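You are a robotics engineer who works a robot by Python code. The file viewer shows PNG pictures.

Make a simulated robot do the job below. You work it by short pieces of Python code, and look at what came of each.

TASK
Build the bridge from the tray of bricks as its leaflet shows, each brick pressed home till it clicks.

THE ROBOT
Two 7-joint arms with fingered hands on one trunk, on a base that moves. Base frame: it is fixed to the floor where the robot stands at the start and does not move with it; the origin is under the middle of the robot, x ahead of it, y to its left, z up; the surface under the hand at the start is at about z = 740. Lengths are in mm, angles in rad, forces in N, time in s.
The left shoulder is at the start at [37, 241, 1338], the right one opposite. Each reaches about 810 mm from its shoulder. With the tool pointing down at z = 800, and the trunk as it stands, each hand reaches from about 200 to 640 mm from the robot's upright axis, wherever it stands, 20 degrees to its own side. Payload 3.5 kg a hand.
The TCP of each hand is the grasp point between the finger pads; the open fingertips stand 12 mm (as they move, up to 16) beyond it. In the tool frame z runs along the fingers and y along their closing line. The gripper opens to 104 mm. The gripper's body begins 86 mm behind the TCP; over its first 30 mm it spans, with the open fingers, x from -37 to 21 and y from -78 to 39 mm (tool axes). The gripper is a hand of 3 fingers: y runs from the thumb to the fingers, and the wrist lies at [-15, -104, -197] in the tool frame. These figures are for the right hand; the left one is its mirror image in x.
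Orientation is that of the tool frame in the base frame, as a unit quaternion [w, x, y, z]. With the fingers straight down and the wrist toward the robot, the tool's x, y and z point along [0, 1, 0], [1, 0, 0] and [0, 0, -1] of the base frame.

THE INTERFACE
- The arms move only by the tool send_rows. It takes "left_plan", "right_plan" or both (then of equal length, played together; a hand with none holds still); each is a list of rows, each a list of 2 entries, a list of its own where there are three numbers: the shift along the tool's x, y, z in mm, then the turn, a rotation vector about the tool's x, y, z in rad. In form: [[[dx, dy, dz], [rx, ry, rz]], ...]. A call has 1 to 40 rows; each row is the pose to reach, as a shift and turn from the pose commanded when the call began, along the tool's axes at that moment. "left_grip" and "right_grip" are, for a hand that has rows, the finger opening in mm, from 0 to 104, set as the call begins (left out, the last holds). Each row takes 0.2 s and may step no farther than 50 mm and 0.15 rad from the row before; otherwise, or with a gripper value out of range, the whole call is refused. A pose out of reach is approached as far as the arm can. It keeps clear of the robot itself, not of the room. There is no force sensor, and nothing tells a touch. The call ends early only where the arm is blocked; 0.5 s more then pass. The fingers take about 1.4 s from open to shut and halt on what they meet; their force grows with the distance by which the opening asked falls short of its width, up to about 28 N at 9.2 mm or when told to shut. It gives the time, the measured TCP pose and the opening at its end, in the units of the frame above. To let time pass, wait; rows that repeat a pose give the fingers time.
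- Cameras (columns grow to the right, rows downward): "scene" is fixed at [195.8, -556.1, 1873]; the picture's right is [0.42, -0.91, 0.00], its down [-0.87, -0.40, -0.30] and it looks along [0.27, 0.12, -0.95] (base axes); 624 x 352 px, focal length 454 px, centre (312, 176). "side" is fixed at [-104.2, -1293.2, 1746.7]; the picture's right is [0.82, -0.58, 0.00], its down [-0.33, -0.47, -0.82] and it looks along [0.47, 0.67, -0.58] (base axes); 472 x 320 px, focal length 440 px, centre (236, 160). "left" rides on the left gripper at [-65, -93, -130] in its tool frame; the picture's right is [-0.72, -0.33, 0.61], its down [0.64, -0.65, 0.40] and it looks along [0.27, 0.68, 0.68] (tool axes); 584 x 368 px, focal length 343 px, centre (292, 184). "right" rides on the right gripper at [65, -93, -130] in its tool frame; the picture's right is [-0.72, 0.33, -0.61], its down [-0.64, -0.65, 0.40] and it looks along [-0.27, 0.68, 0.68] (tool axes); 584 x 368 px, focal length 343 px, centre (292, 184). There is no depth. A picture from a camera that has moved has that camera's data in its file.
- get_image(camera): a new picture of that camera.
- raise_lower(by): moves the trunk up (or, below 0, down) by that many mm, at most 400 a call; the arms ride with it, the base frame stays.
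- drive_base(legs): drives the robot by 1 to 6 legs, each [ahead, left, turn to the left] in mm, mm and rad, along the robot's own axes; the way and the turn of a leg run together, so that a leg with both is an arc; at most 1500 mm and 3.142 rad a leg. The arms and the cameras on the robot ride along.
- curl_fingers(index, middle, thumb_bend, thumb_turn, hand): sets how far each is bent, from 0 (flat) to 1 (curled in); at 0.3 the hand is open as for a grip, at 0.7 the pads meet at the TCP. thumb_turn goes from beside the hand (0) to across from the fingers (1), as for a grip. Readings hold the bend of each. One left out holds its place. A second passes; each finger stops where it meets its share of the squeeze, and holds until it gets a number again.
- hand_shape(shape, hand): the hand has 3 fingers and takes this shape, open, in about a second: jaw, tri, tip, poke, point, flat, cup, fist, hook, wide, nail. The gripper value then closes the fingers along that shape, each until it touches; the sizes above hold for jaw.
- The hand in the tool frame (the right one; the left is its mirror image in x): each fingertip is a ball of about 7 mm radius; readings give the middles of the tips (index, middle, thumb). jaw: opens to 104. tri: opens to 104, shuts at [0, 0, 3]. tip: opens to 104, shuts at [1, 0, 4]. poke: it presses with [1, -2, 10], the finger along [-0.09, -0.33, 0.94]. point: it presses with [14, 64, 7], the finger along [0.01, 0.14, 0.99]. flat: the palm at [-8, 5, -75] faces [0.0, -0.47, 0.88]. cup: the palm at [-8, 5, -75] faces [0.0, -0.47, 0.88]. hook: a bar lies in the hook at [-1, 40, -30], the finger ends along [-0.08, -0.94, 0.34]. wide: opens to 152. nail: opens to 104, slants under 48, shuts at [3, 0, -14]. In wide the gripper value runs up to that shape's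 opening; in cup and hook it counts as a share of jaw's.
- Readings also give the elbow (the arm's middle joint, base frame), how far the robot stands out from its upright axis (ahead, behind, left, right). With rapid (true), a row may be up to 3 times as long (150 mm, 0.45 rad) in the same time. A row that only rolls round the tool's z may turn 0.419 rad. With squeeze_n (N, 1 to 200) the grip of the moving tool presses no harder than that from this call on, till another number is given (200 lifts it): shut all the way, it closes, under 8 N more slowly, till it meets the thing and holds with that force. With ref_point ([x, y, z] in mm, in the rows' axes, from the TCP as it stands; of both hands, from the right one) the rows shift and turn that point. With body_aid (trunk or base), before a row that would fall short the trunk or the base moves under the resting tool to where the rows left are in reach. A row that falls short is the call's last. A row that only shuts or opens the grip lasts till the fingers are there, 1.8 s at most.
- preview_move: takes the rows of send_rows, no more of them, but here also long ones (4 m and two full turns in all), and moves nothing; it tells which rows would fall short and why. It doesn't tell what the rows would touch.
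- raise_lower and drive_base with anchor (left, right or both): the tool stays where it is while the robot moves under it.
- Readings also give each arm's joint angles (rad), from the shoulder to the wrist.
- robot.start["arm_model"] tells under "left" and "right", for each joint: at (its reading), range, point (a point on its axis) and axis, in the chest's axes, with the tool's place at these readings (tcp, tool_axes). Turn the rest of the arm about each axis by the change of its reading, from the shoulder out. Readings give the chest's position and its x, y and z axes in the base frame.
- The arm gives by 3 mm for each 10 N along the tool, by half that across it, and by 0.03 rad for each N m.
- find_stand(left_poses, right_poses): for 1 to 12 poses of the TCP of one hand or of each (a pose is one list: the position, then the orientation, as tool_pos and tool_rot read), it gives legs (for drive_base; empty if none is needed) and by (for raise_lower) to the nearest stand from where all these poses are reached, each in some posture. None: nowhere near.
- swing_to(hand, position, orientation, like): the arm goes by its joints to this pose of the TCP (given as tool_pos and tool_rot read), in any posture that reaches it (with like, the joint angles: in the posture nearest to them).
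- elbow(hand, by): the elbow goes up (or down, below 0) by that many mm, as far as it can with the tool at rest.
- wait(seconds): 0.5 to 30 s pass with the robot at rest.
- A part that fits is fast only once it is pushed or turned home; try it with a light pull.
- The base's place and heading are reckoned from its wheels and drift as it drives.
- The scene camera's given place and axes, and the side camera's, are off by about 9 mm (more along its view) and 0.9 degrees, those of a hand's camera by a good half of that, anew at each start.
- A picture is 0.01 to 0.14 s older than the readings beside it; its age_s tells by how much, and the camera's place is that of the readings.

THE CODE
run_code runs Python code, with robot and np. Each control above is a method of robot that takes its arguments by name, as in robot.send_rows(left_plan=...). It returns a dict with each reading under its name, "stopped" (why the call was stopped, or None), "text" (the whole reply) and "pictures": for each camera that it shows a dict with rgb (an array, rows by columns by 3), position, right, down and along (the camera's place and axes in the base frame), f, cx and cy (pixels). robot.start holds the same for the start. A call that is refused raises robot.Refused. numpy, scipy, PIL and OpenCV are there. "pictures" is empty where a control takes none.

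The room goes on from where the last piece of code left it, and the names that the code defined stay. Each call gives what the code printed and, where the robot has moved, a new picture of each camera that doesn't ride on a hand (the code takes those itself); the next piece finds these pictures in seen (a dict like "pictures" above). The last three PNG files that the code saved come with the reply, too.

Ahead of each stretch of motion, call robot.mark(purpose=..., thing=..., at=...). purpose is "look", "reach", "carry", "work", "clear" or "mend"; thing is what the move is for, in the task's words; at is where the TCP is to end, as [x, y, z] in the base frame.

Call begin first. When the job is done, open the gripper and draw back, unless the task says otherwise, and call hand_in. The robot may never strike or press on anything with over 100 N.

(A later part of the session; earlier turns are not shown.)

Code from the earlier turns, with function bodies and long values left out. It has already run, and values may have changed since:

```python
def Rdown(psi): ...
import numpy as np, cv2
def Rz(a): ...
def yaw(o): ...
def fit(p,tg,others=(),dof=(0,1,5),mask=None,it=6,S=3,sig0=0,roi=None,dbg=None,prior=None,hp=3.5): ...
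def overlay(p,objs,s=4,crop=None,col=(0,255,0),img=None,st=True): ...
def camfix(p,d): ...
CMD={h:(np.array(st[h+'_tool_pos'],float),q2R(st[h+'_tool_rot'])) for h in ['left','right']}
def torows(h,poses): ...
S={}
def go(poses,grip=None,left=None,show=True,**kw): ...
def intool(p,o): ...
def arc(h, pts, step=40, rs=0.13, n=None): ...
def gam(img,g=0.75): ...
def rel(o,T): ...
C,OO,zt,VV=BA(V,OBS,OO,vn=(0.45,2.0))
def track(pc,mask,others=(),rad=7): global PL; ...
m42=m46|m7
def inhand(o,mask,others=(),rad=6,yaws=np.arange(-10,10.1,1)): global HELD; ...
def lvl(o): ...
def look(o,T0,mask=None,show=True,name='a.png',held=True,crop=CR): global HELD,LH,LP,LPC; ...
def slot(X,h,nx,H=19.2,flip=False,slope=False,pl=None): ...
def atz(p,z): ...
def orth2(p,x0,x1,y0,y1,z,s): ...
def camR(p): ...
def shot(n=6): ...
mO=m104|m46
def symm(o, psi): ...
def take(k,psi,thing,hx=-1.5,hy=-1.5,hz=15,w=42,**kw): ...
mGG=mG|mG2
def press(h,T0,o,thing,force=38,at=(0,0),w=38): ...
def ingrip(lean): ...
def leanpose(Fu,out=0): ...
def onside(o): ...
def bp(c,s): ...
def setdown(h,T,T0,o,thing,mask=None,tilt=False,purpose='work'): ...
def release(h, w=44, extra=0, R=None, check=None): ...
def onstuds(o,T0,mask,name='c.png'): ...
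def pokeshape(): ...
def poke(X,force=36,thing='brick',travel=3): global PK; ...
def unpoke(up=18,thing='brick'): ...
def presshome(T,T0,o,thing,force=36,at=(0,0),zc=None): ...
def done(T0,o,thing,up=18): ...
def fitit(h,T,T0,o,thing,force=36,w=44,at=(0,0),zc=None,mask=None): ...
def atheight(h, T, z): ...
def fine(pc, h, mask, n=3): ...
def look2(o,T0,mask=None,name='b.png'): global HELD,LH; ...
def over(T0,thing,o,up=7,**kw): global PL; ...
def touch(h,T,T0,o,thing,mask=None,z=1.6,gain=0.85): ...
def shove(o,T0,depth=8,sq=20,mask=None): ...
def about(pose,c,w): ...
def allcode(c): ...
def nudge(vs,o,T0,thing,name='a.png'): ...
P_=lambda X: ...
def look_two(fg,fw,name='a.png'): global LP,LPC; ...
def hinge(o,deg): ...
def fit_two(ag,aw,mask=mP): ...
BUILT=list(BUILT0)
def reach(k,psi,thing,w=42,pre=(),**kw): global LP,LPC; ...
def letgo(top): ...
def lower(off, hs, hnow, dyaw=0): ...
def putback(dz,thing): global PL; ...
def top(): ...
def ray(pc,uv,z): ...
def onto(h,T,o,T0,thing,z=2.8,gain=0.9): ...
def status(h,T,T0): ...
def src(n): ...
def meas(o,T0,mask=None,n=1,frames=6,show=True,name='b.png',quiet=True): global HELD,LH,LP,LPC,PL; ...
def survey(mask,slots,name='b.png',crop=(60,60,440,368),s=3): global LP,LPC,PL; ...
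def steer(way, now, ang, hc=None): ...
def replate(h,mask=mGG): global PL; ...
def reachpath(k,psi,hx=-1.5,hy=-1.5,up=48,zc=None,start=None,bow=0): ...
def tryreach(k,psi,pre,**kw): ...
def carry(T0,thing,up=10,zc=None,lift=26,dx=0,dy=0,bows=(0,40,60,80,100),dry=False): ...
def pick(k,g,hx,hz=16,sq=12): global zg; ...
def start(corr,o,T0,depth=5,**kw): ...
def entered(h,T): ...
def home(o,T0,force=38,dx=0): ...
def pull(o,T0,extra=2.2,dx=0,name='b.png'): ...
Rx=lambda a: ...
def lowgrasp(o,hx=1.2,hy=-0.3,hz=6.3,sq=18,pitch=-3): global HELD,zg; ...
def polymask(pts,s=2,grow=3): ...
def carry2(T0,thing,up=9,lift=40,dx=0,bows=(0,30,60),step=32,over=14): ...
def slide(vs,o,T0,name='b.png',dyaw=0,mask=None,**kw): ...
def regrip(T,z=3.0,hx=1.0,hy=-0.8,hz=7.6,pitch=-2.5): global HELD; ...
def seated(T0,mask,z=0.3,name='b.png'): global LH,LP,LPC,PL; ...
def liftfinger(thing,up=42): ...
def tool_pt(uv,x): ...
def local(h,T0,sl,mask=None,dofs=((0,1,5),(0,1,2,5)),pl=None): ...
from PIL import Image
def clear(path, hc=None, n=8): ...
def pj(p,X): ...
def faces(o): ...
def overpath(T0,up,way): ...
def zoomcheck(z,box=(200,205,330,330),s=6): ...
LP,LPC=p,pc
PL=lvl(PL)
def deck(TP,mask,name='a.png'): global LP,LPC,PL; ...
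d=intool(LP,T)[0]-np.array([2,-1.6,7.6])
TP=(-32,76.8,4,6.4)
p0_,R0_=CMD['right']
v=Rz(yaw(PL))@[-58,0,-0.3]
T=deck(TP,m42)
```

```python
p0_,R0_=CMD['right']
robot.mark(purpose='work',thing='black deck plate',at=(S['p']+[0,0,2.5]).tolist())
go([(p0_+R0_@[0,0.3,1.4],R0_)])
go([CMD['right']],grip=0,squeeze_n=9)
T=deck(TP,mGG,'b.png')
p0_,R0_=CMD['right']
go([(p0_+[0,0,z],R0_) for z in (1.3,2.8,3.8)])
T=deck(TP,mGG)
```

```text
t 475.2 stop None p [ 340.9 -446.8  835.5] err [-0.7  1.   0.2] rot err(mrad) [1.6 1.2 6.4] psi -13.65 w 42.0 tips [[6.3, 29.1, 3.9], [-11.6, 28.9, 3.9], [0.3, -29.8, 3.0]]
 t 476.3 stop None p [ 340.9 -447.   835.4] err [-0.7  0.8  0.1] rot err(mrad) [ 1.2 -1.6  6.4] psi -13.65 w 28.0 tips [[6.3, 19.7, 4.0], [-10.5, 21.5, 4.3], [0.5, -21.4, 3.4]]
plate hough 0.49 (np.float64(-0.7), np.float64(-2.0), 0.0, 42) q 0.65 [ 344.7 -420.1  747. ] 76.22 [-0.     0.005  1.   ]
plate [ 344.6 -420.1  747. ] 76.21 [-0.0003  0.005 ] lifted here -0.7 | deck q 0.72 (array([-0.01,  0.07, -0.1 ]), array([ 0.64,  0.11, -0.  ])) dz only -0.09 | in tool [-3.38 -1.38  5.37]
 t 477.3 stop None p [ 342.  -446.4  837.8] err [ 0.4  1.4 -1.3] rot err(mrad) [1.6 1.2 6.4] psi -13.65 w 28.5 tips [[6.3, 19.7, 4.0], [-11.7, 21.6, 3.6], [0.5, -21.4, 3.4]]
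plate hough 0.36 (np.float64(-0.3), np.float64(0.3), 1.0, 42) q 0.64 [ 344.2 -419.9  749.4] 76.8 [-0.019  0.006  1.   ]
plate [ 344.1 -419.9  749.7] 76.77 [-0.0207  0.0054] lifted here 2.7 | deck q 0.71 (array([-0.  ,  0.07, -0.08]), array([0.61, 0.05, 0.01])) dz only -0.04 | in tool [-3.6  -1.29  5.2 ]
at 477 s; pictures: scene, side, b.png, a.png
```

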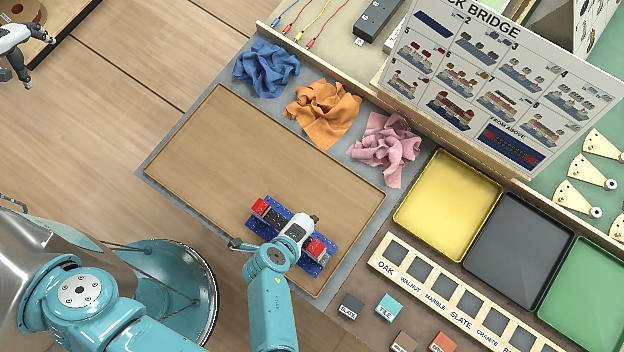

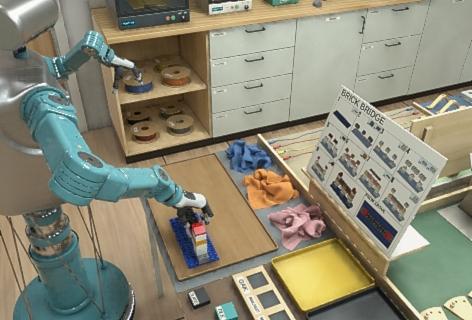

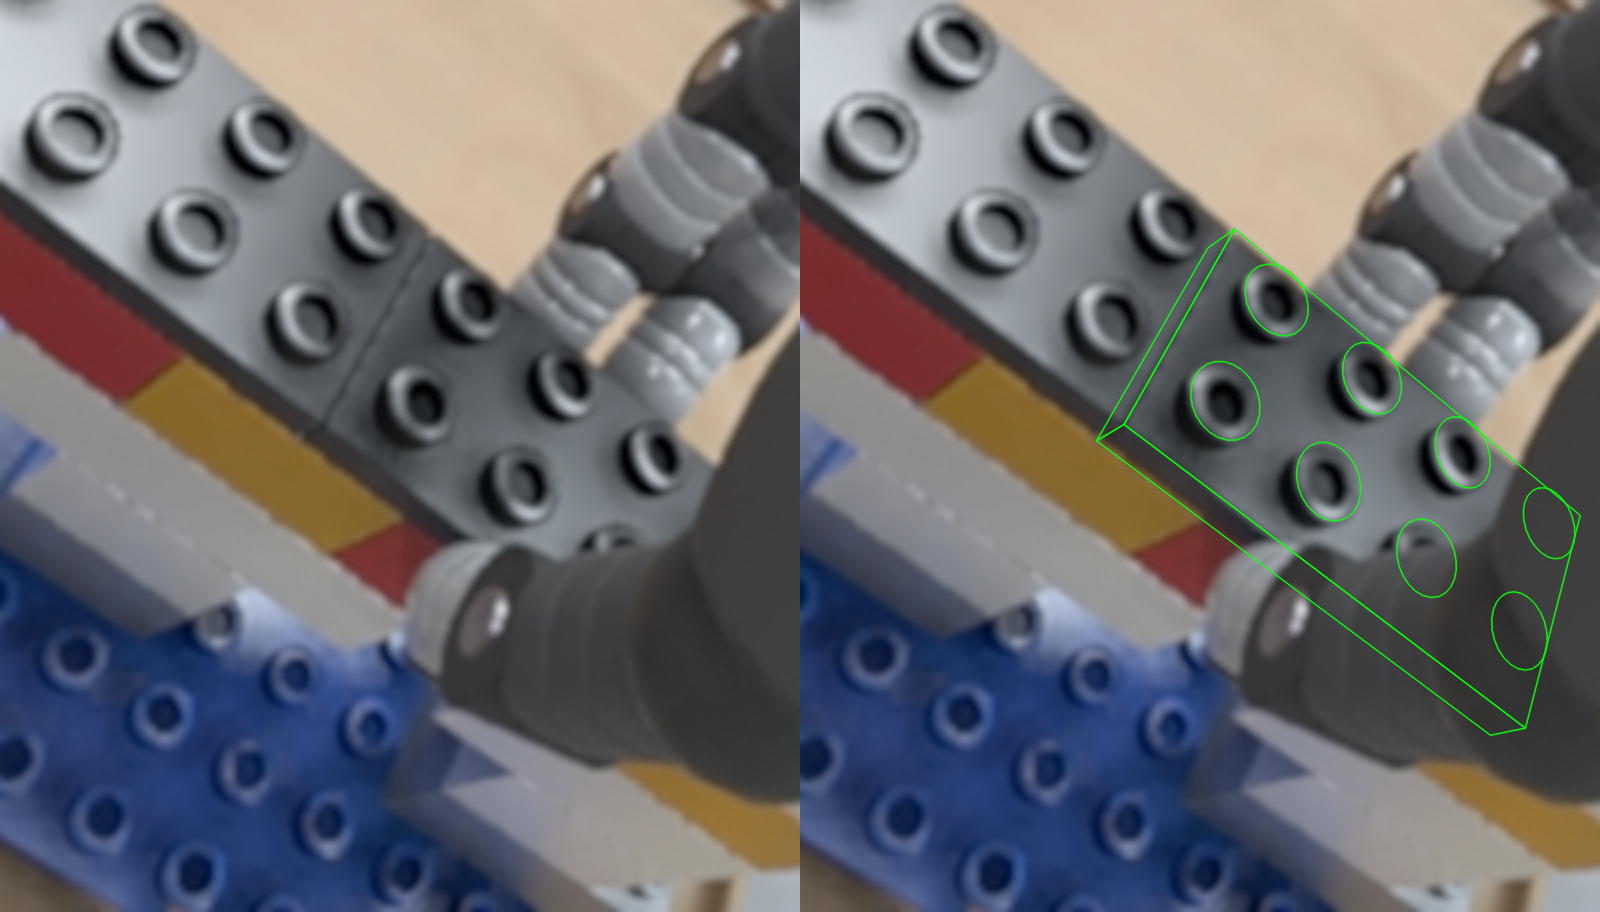

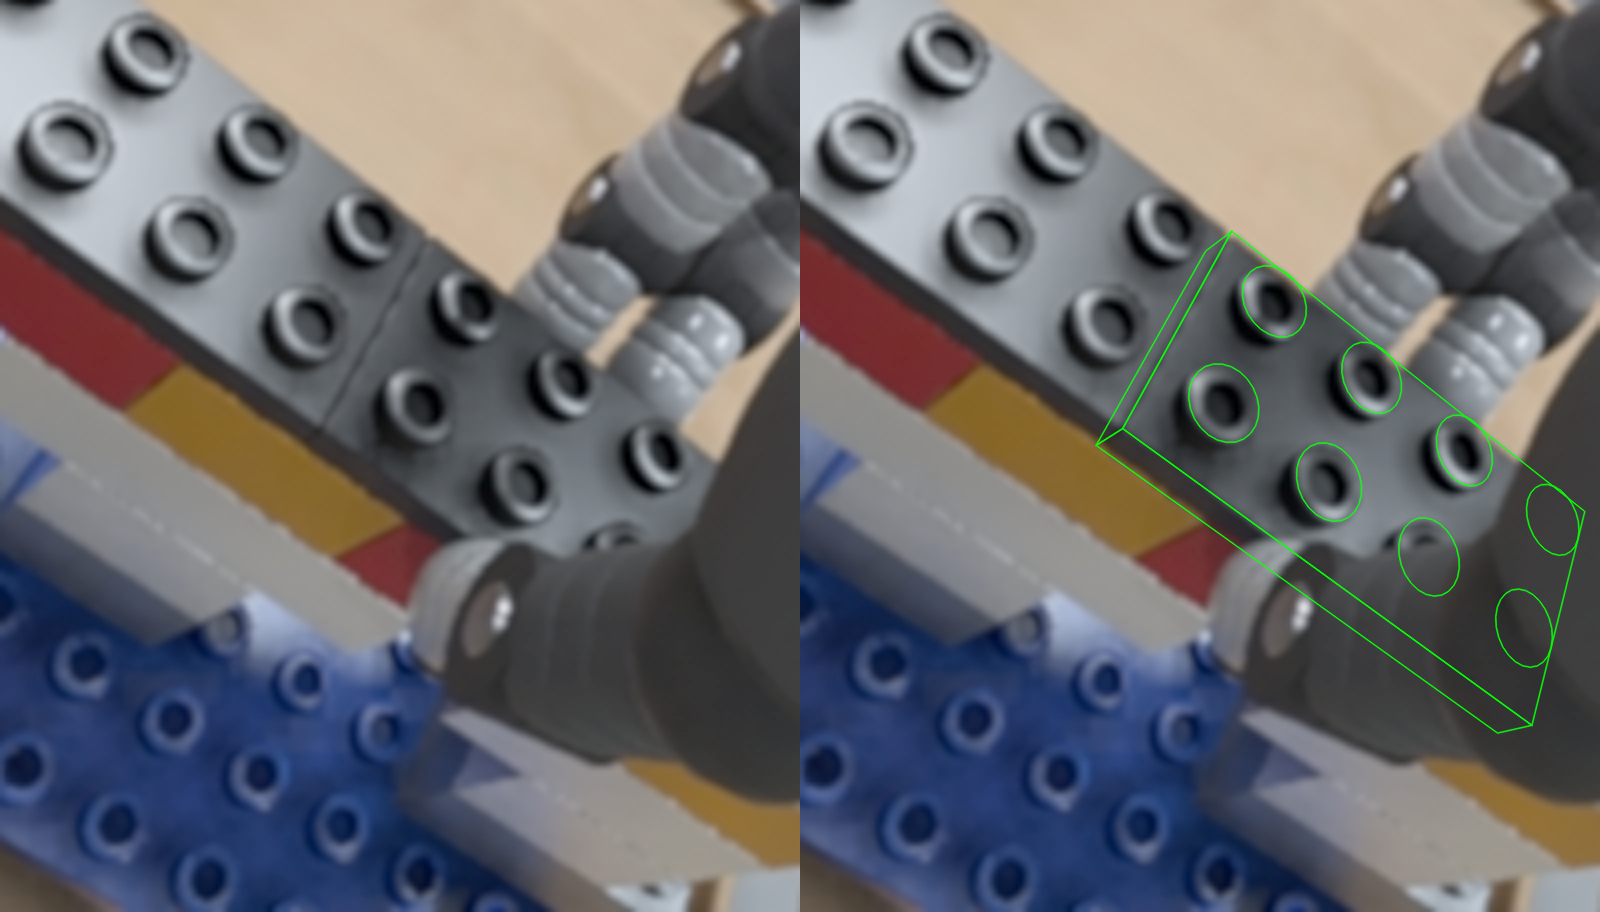

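```python
putback(3.4,'black deck plate')
pre=letgo(top()); sv=CMD['right']; CMD['right']=pre[-1]
end=np.array([278.,-545,975]); path=arc('right',[(pre[-1][0]+[-8,-12,30],Rdown(-9)),(end,Rdown(10))]); CMD['right']=sv
t=robot.preview_move(right_plan=torows('right',pre+path))['text']; print(t[:80]); print([q.round(0).tolist() for q,R in pre+path])
assert t.startswith('every row')
robot.mark(purpose='clear',thing='bridge',at=end.tolist())
go(pre+path,grip=64)
p=shot(10); pc=camfix(p,C['right']); LP,LPC=p,pc
track(pc,mO)
for s_ in BUILT[-6:]:
    T=slot(*s_); r=fit(pc,T,[PL]+[slot(*x) for x in BUILT if x!=s_],mask=mO,dof=(2,),it=7,S=5); print(s_[:3],rel(r['o'],T)[0][2])
im=gam(overlay(pc,[],5,(0,20,250,320))); Image.fromarray(im).rotate(58,Image.BICUBIC,expand=True).crop((130,280,1800,1350)).save('a.png')
s0=robot.start['pictures']['scene']['rgb']; s1=robot.get_image(camera='scene')['pictures']['scene']['rgb']
Image.fromarray(np.vstack([s0,s1])).resize((1248,1408),Image.BICUBIC).save('b.png')
```

```text
t 477.8 stop None p [ 340.5 -446.1  835.8] err [-1.1  1.7  0.1] rot err(mrad) [ 1.2 -1.6  6.4] psi -13.65 w 28.5 tips [[6.3, 19.7, 4.0], [-11.7, 21.6, 3.6], [0.5, -21.4, 3.4]]
every row is in reach
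right fingertips at the last pose, as now bent (base frame
[[342.0, -448.0, 836.0], [342.0, -448.0, 837.0], [342.0, -448.0, 860.0], [342.0, -448.0, 890.0], [335.0, -458.0, 918.0], [325.0, -473.0, 937.0], [312.0, -493.0, 954.0], [296.0, -517.0, 967.0], [278.0, -545.0, 975.0]]
 t 481.3 stop None p [ 278.3 -543.6  974.3] err [ 0.3  1.4 -0.7] rot err(mrad) [ 3.1 -2.6  2.4] psi 10.14 w 62.6 tips [[5.8, 39.2, 4.8], [-11.0, 38.3, 3.7], [-0.3, -40.6, 2.9]]
plate hough 0.36 (np.float64(1.3), np.float64(1.0), 0.0, 59) q 0.67 [ 346.  -418.3  747.1] 76.76 [0.005 0.005 1.   ]
(32, 76.8, 4) 0.04
(-32, 76.8, 4) -0.12
(80, 76.8, 2) -0.68
(-80, 76.8, 2) -0.82
(80, 96, 2) 0.07
(-80, 96, 2) -0.22
at 481 s; pictures: scene, side, a.png, b.png
```

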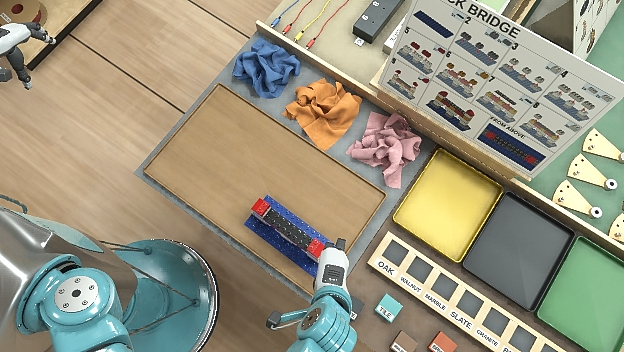

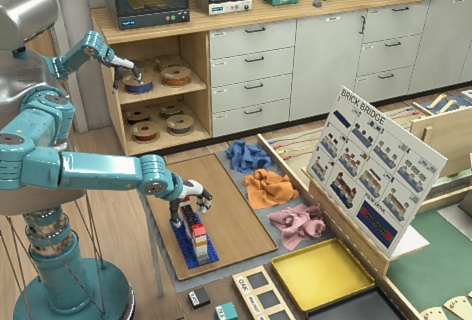

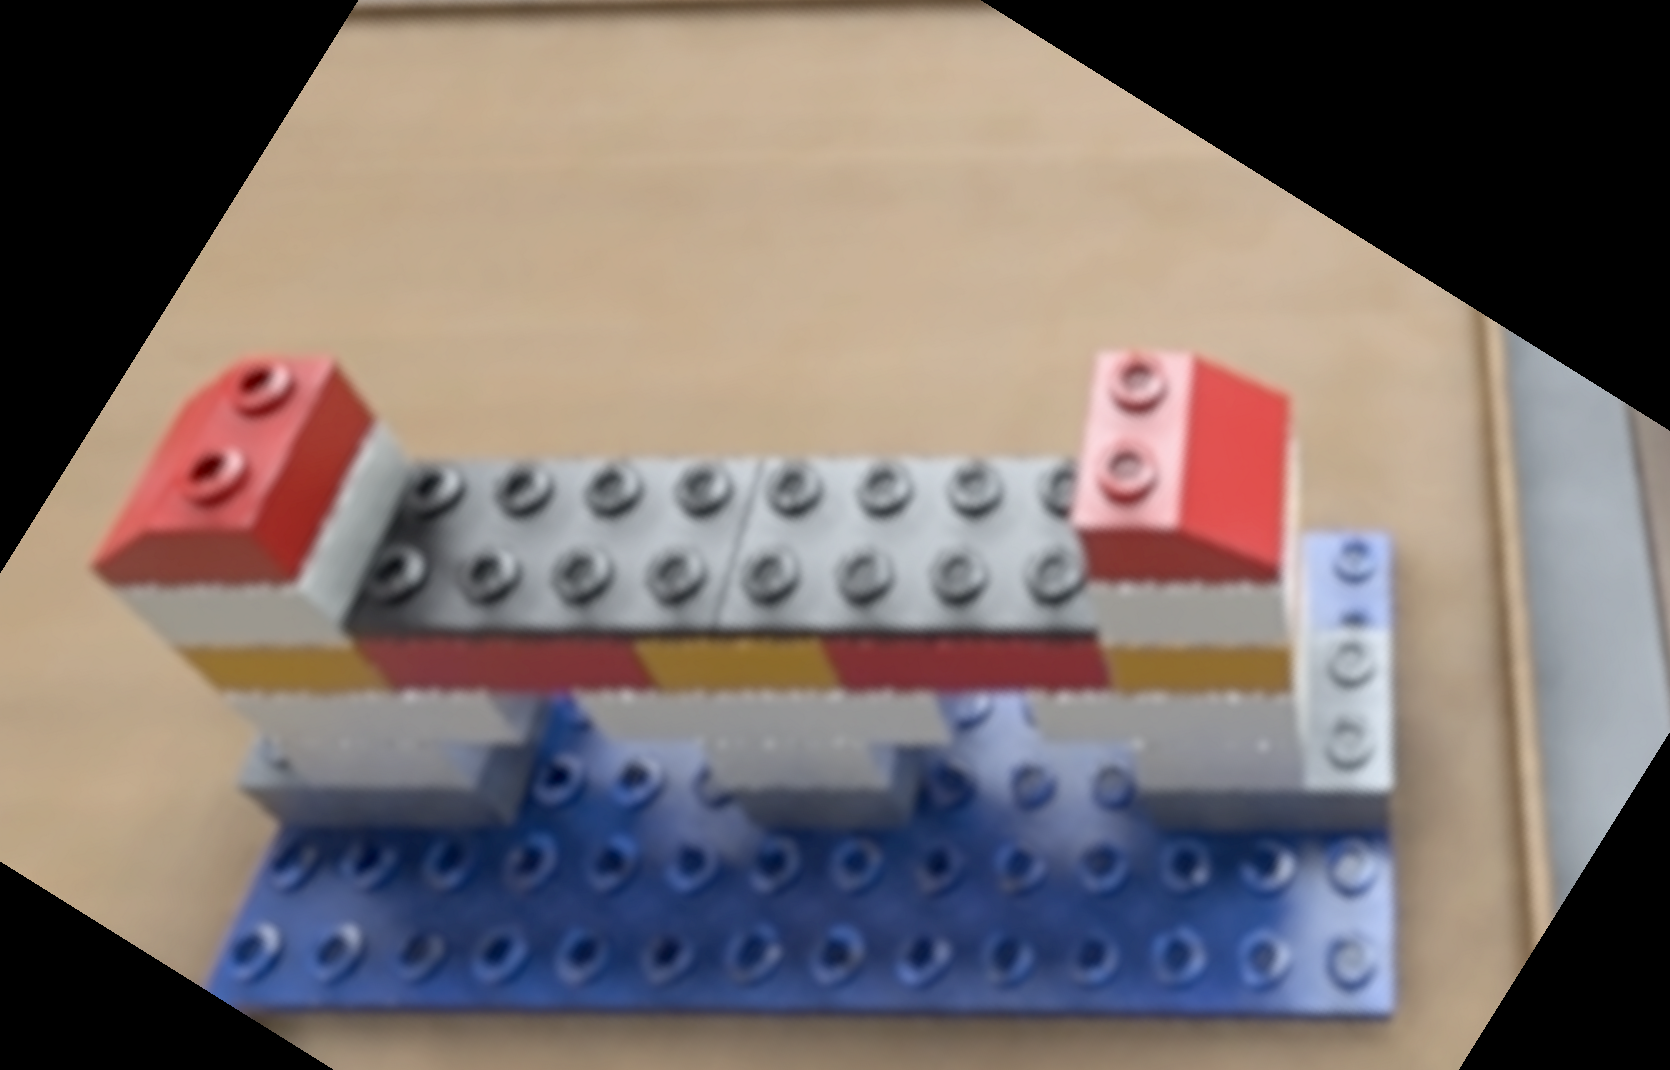

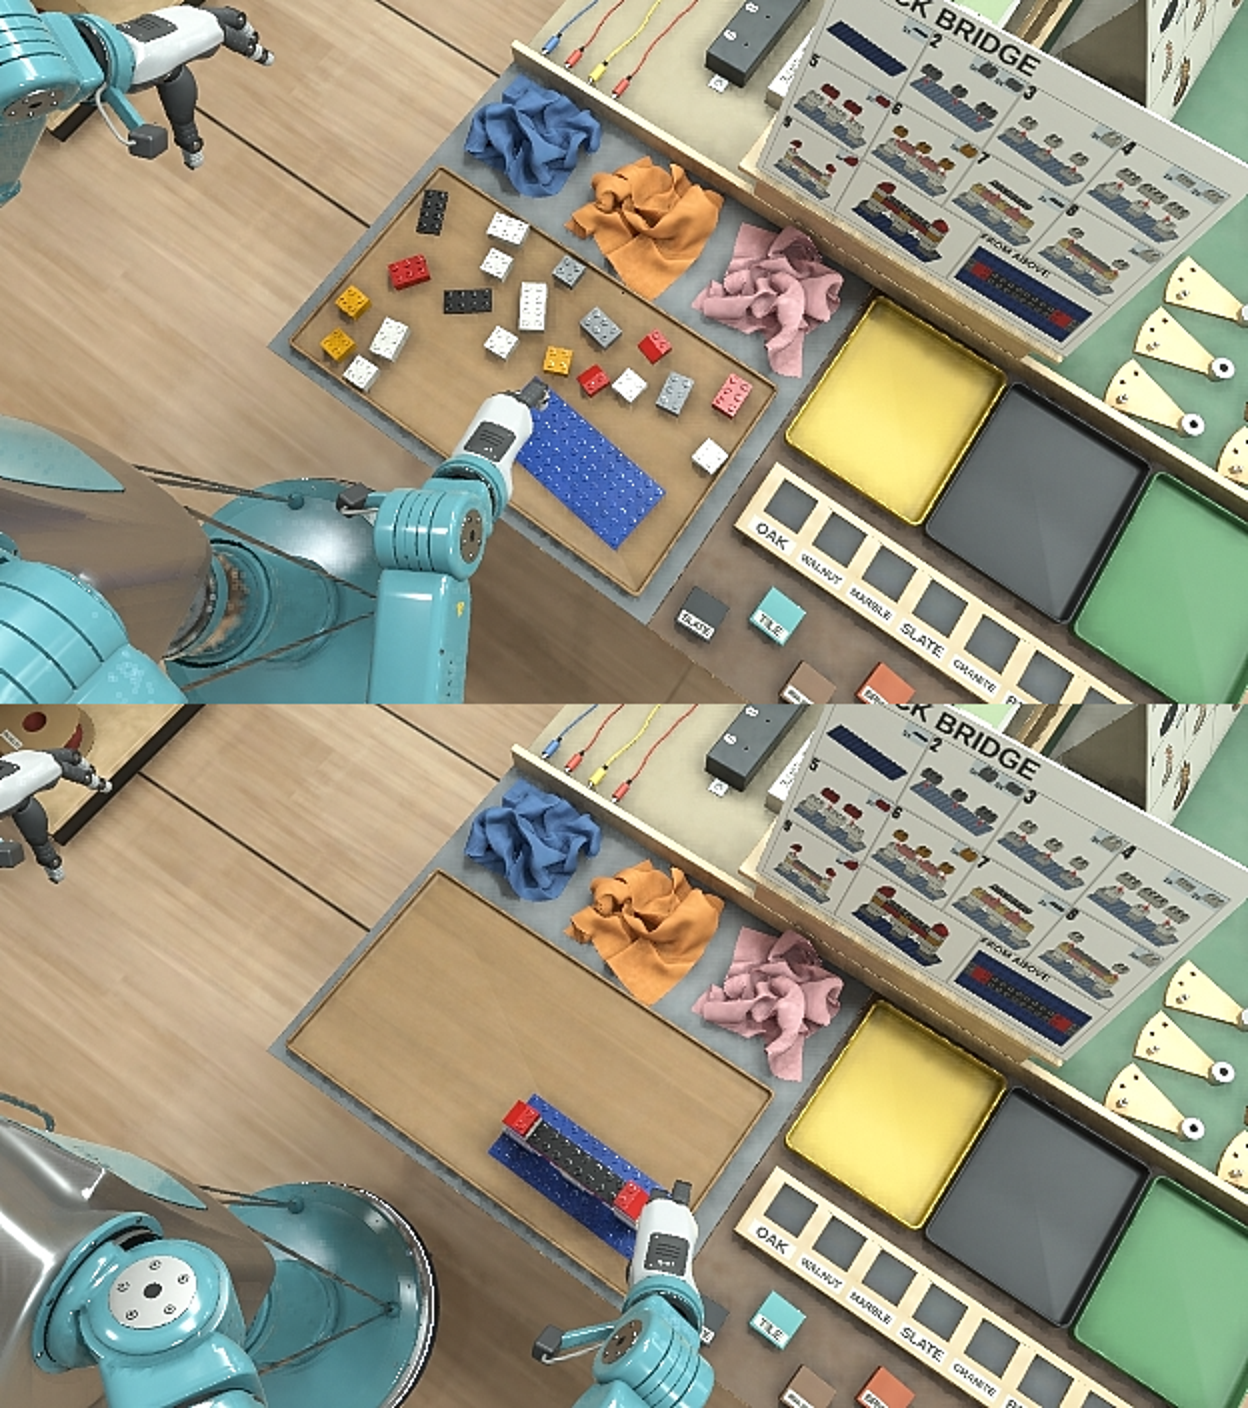

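Request:
hand_in()

```text
Handed in.
```

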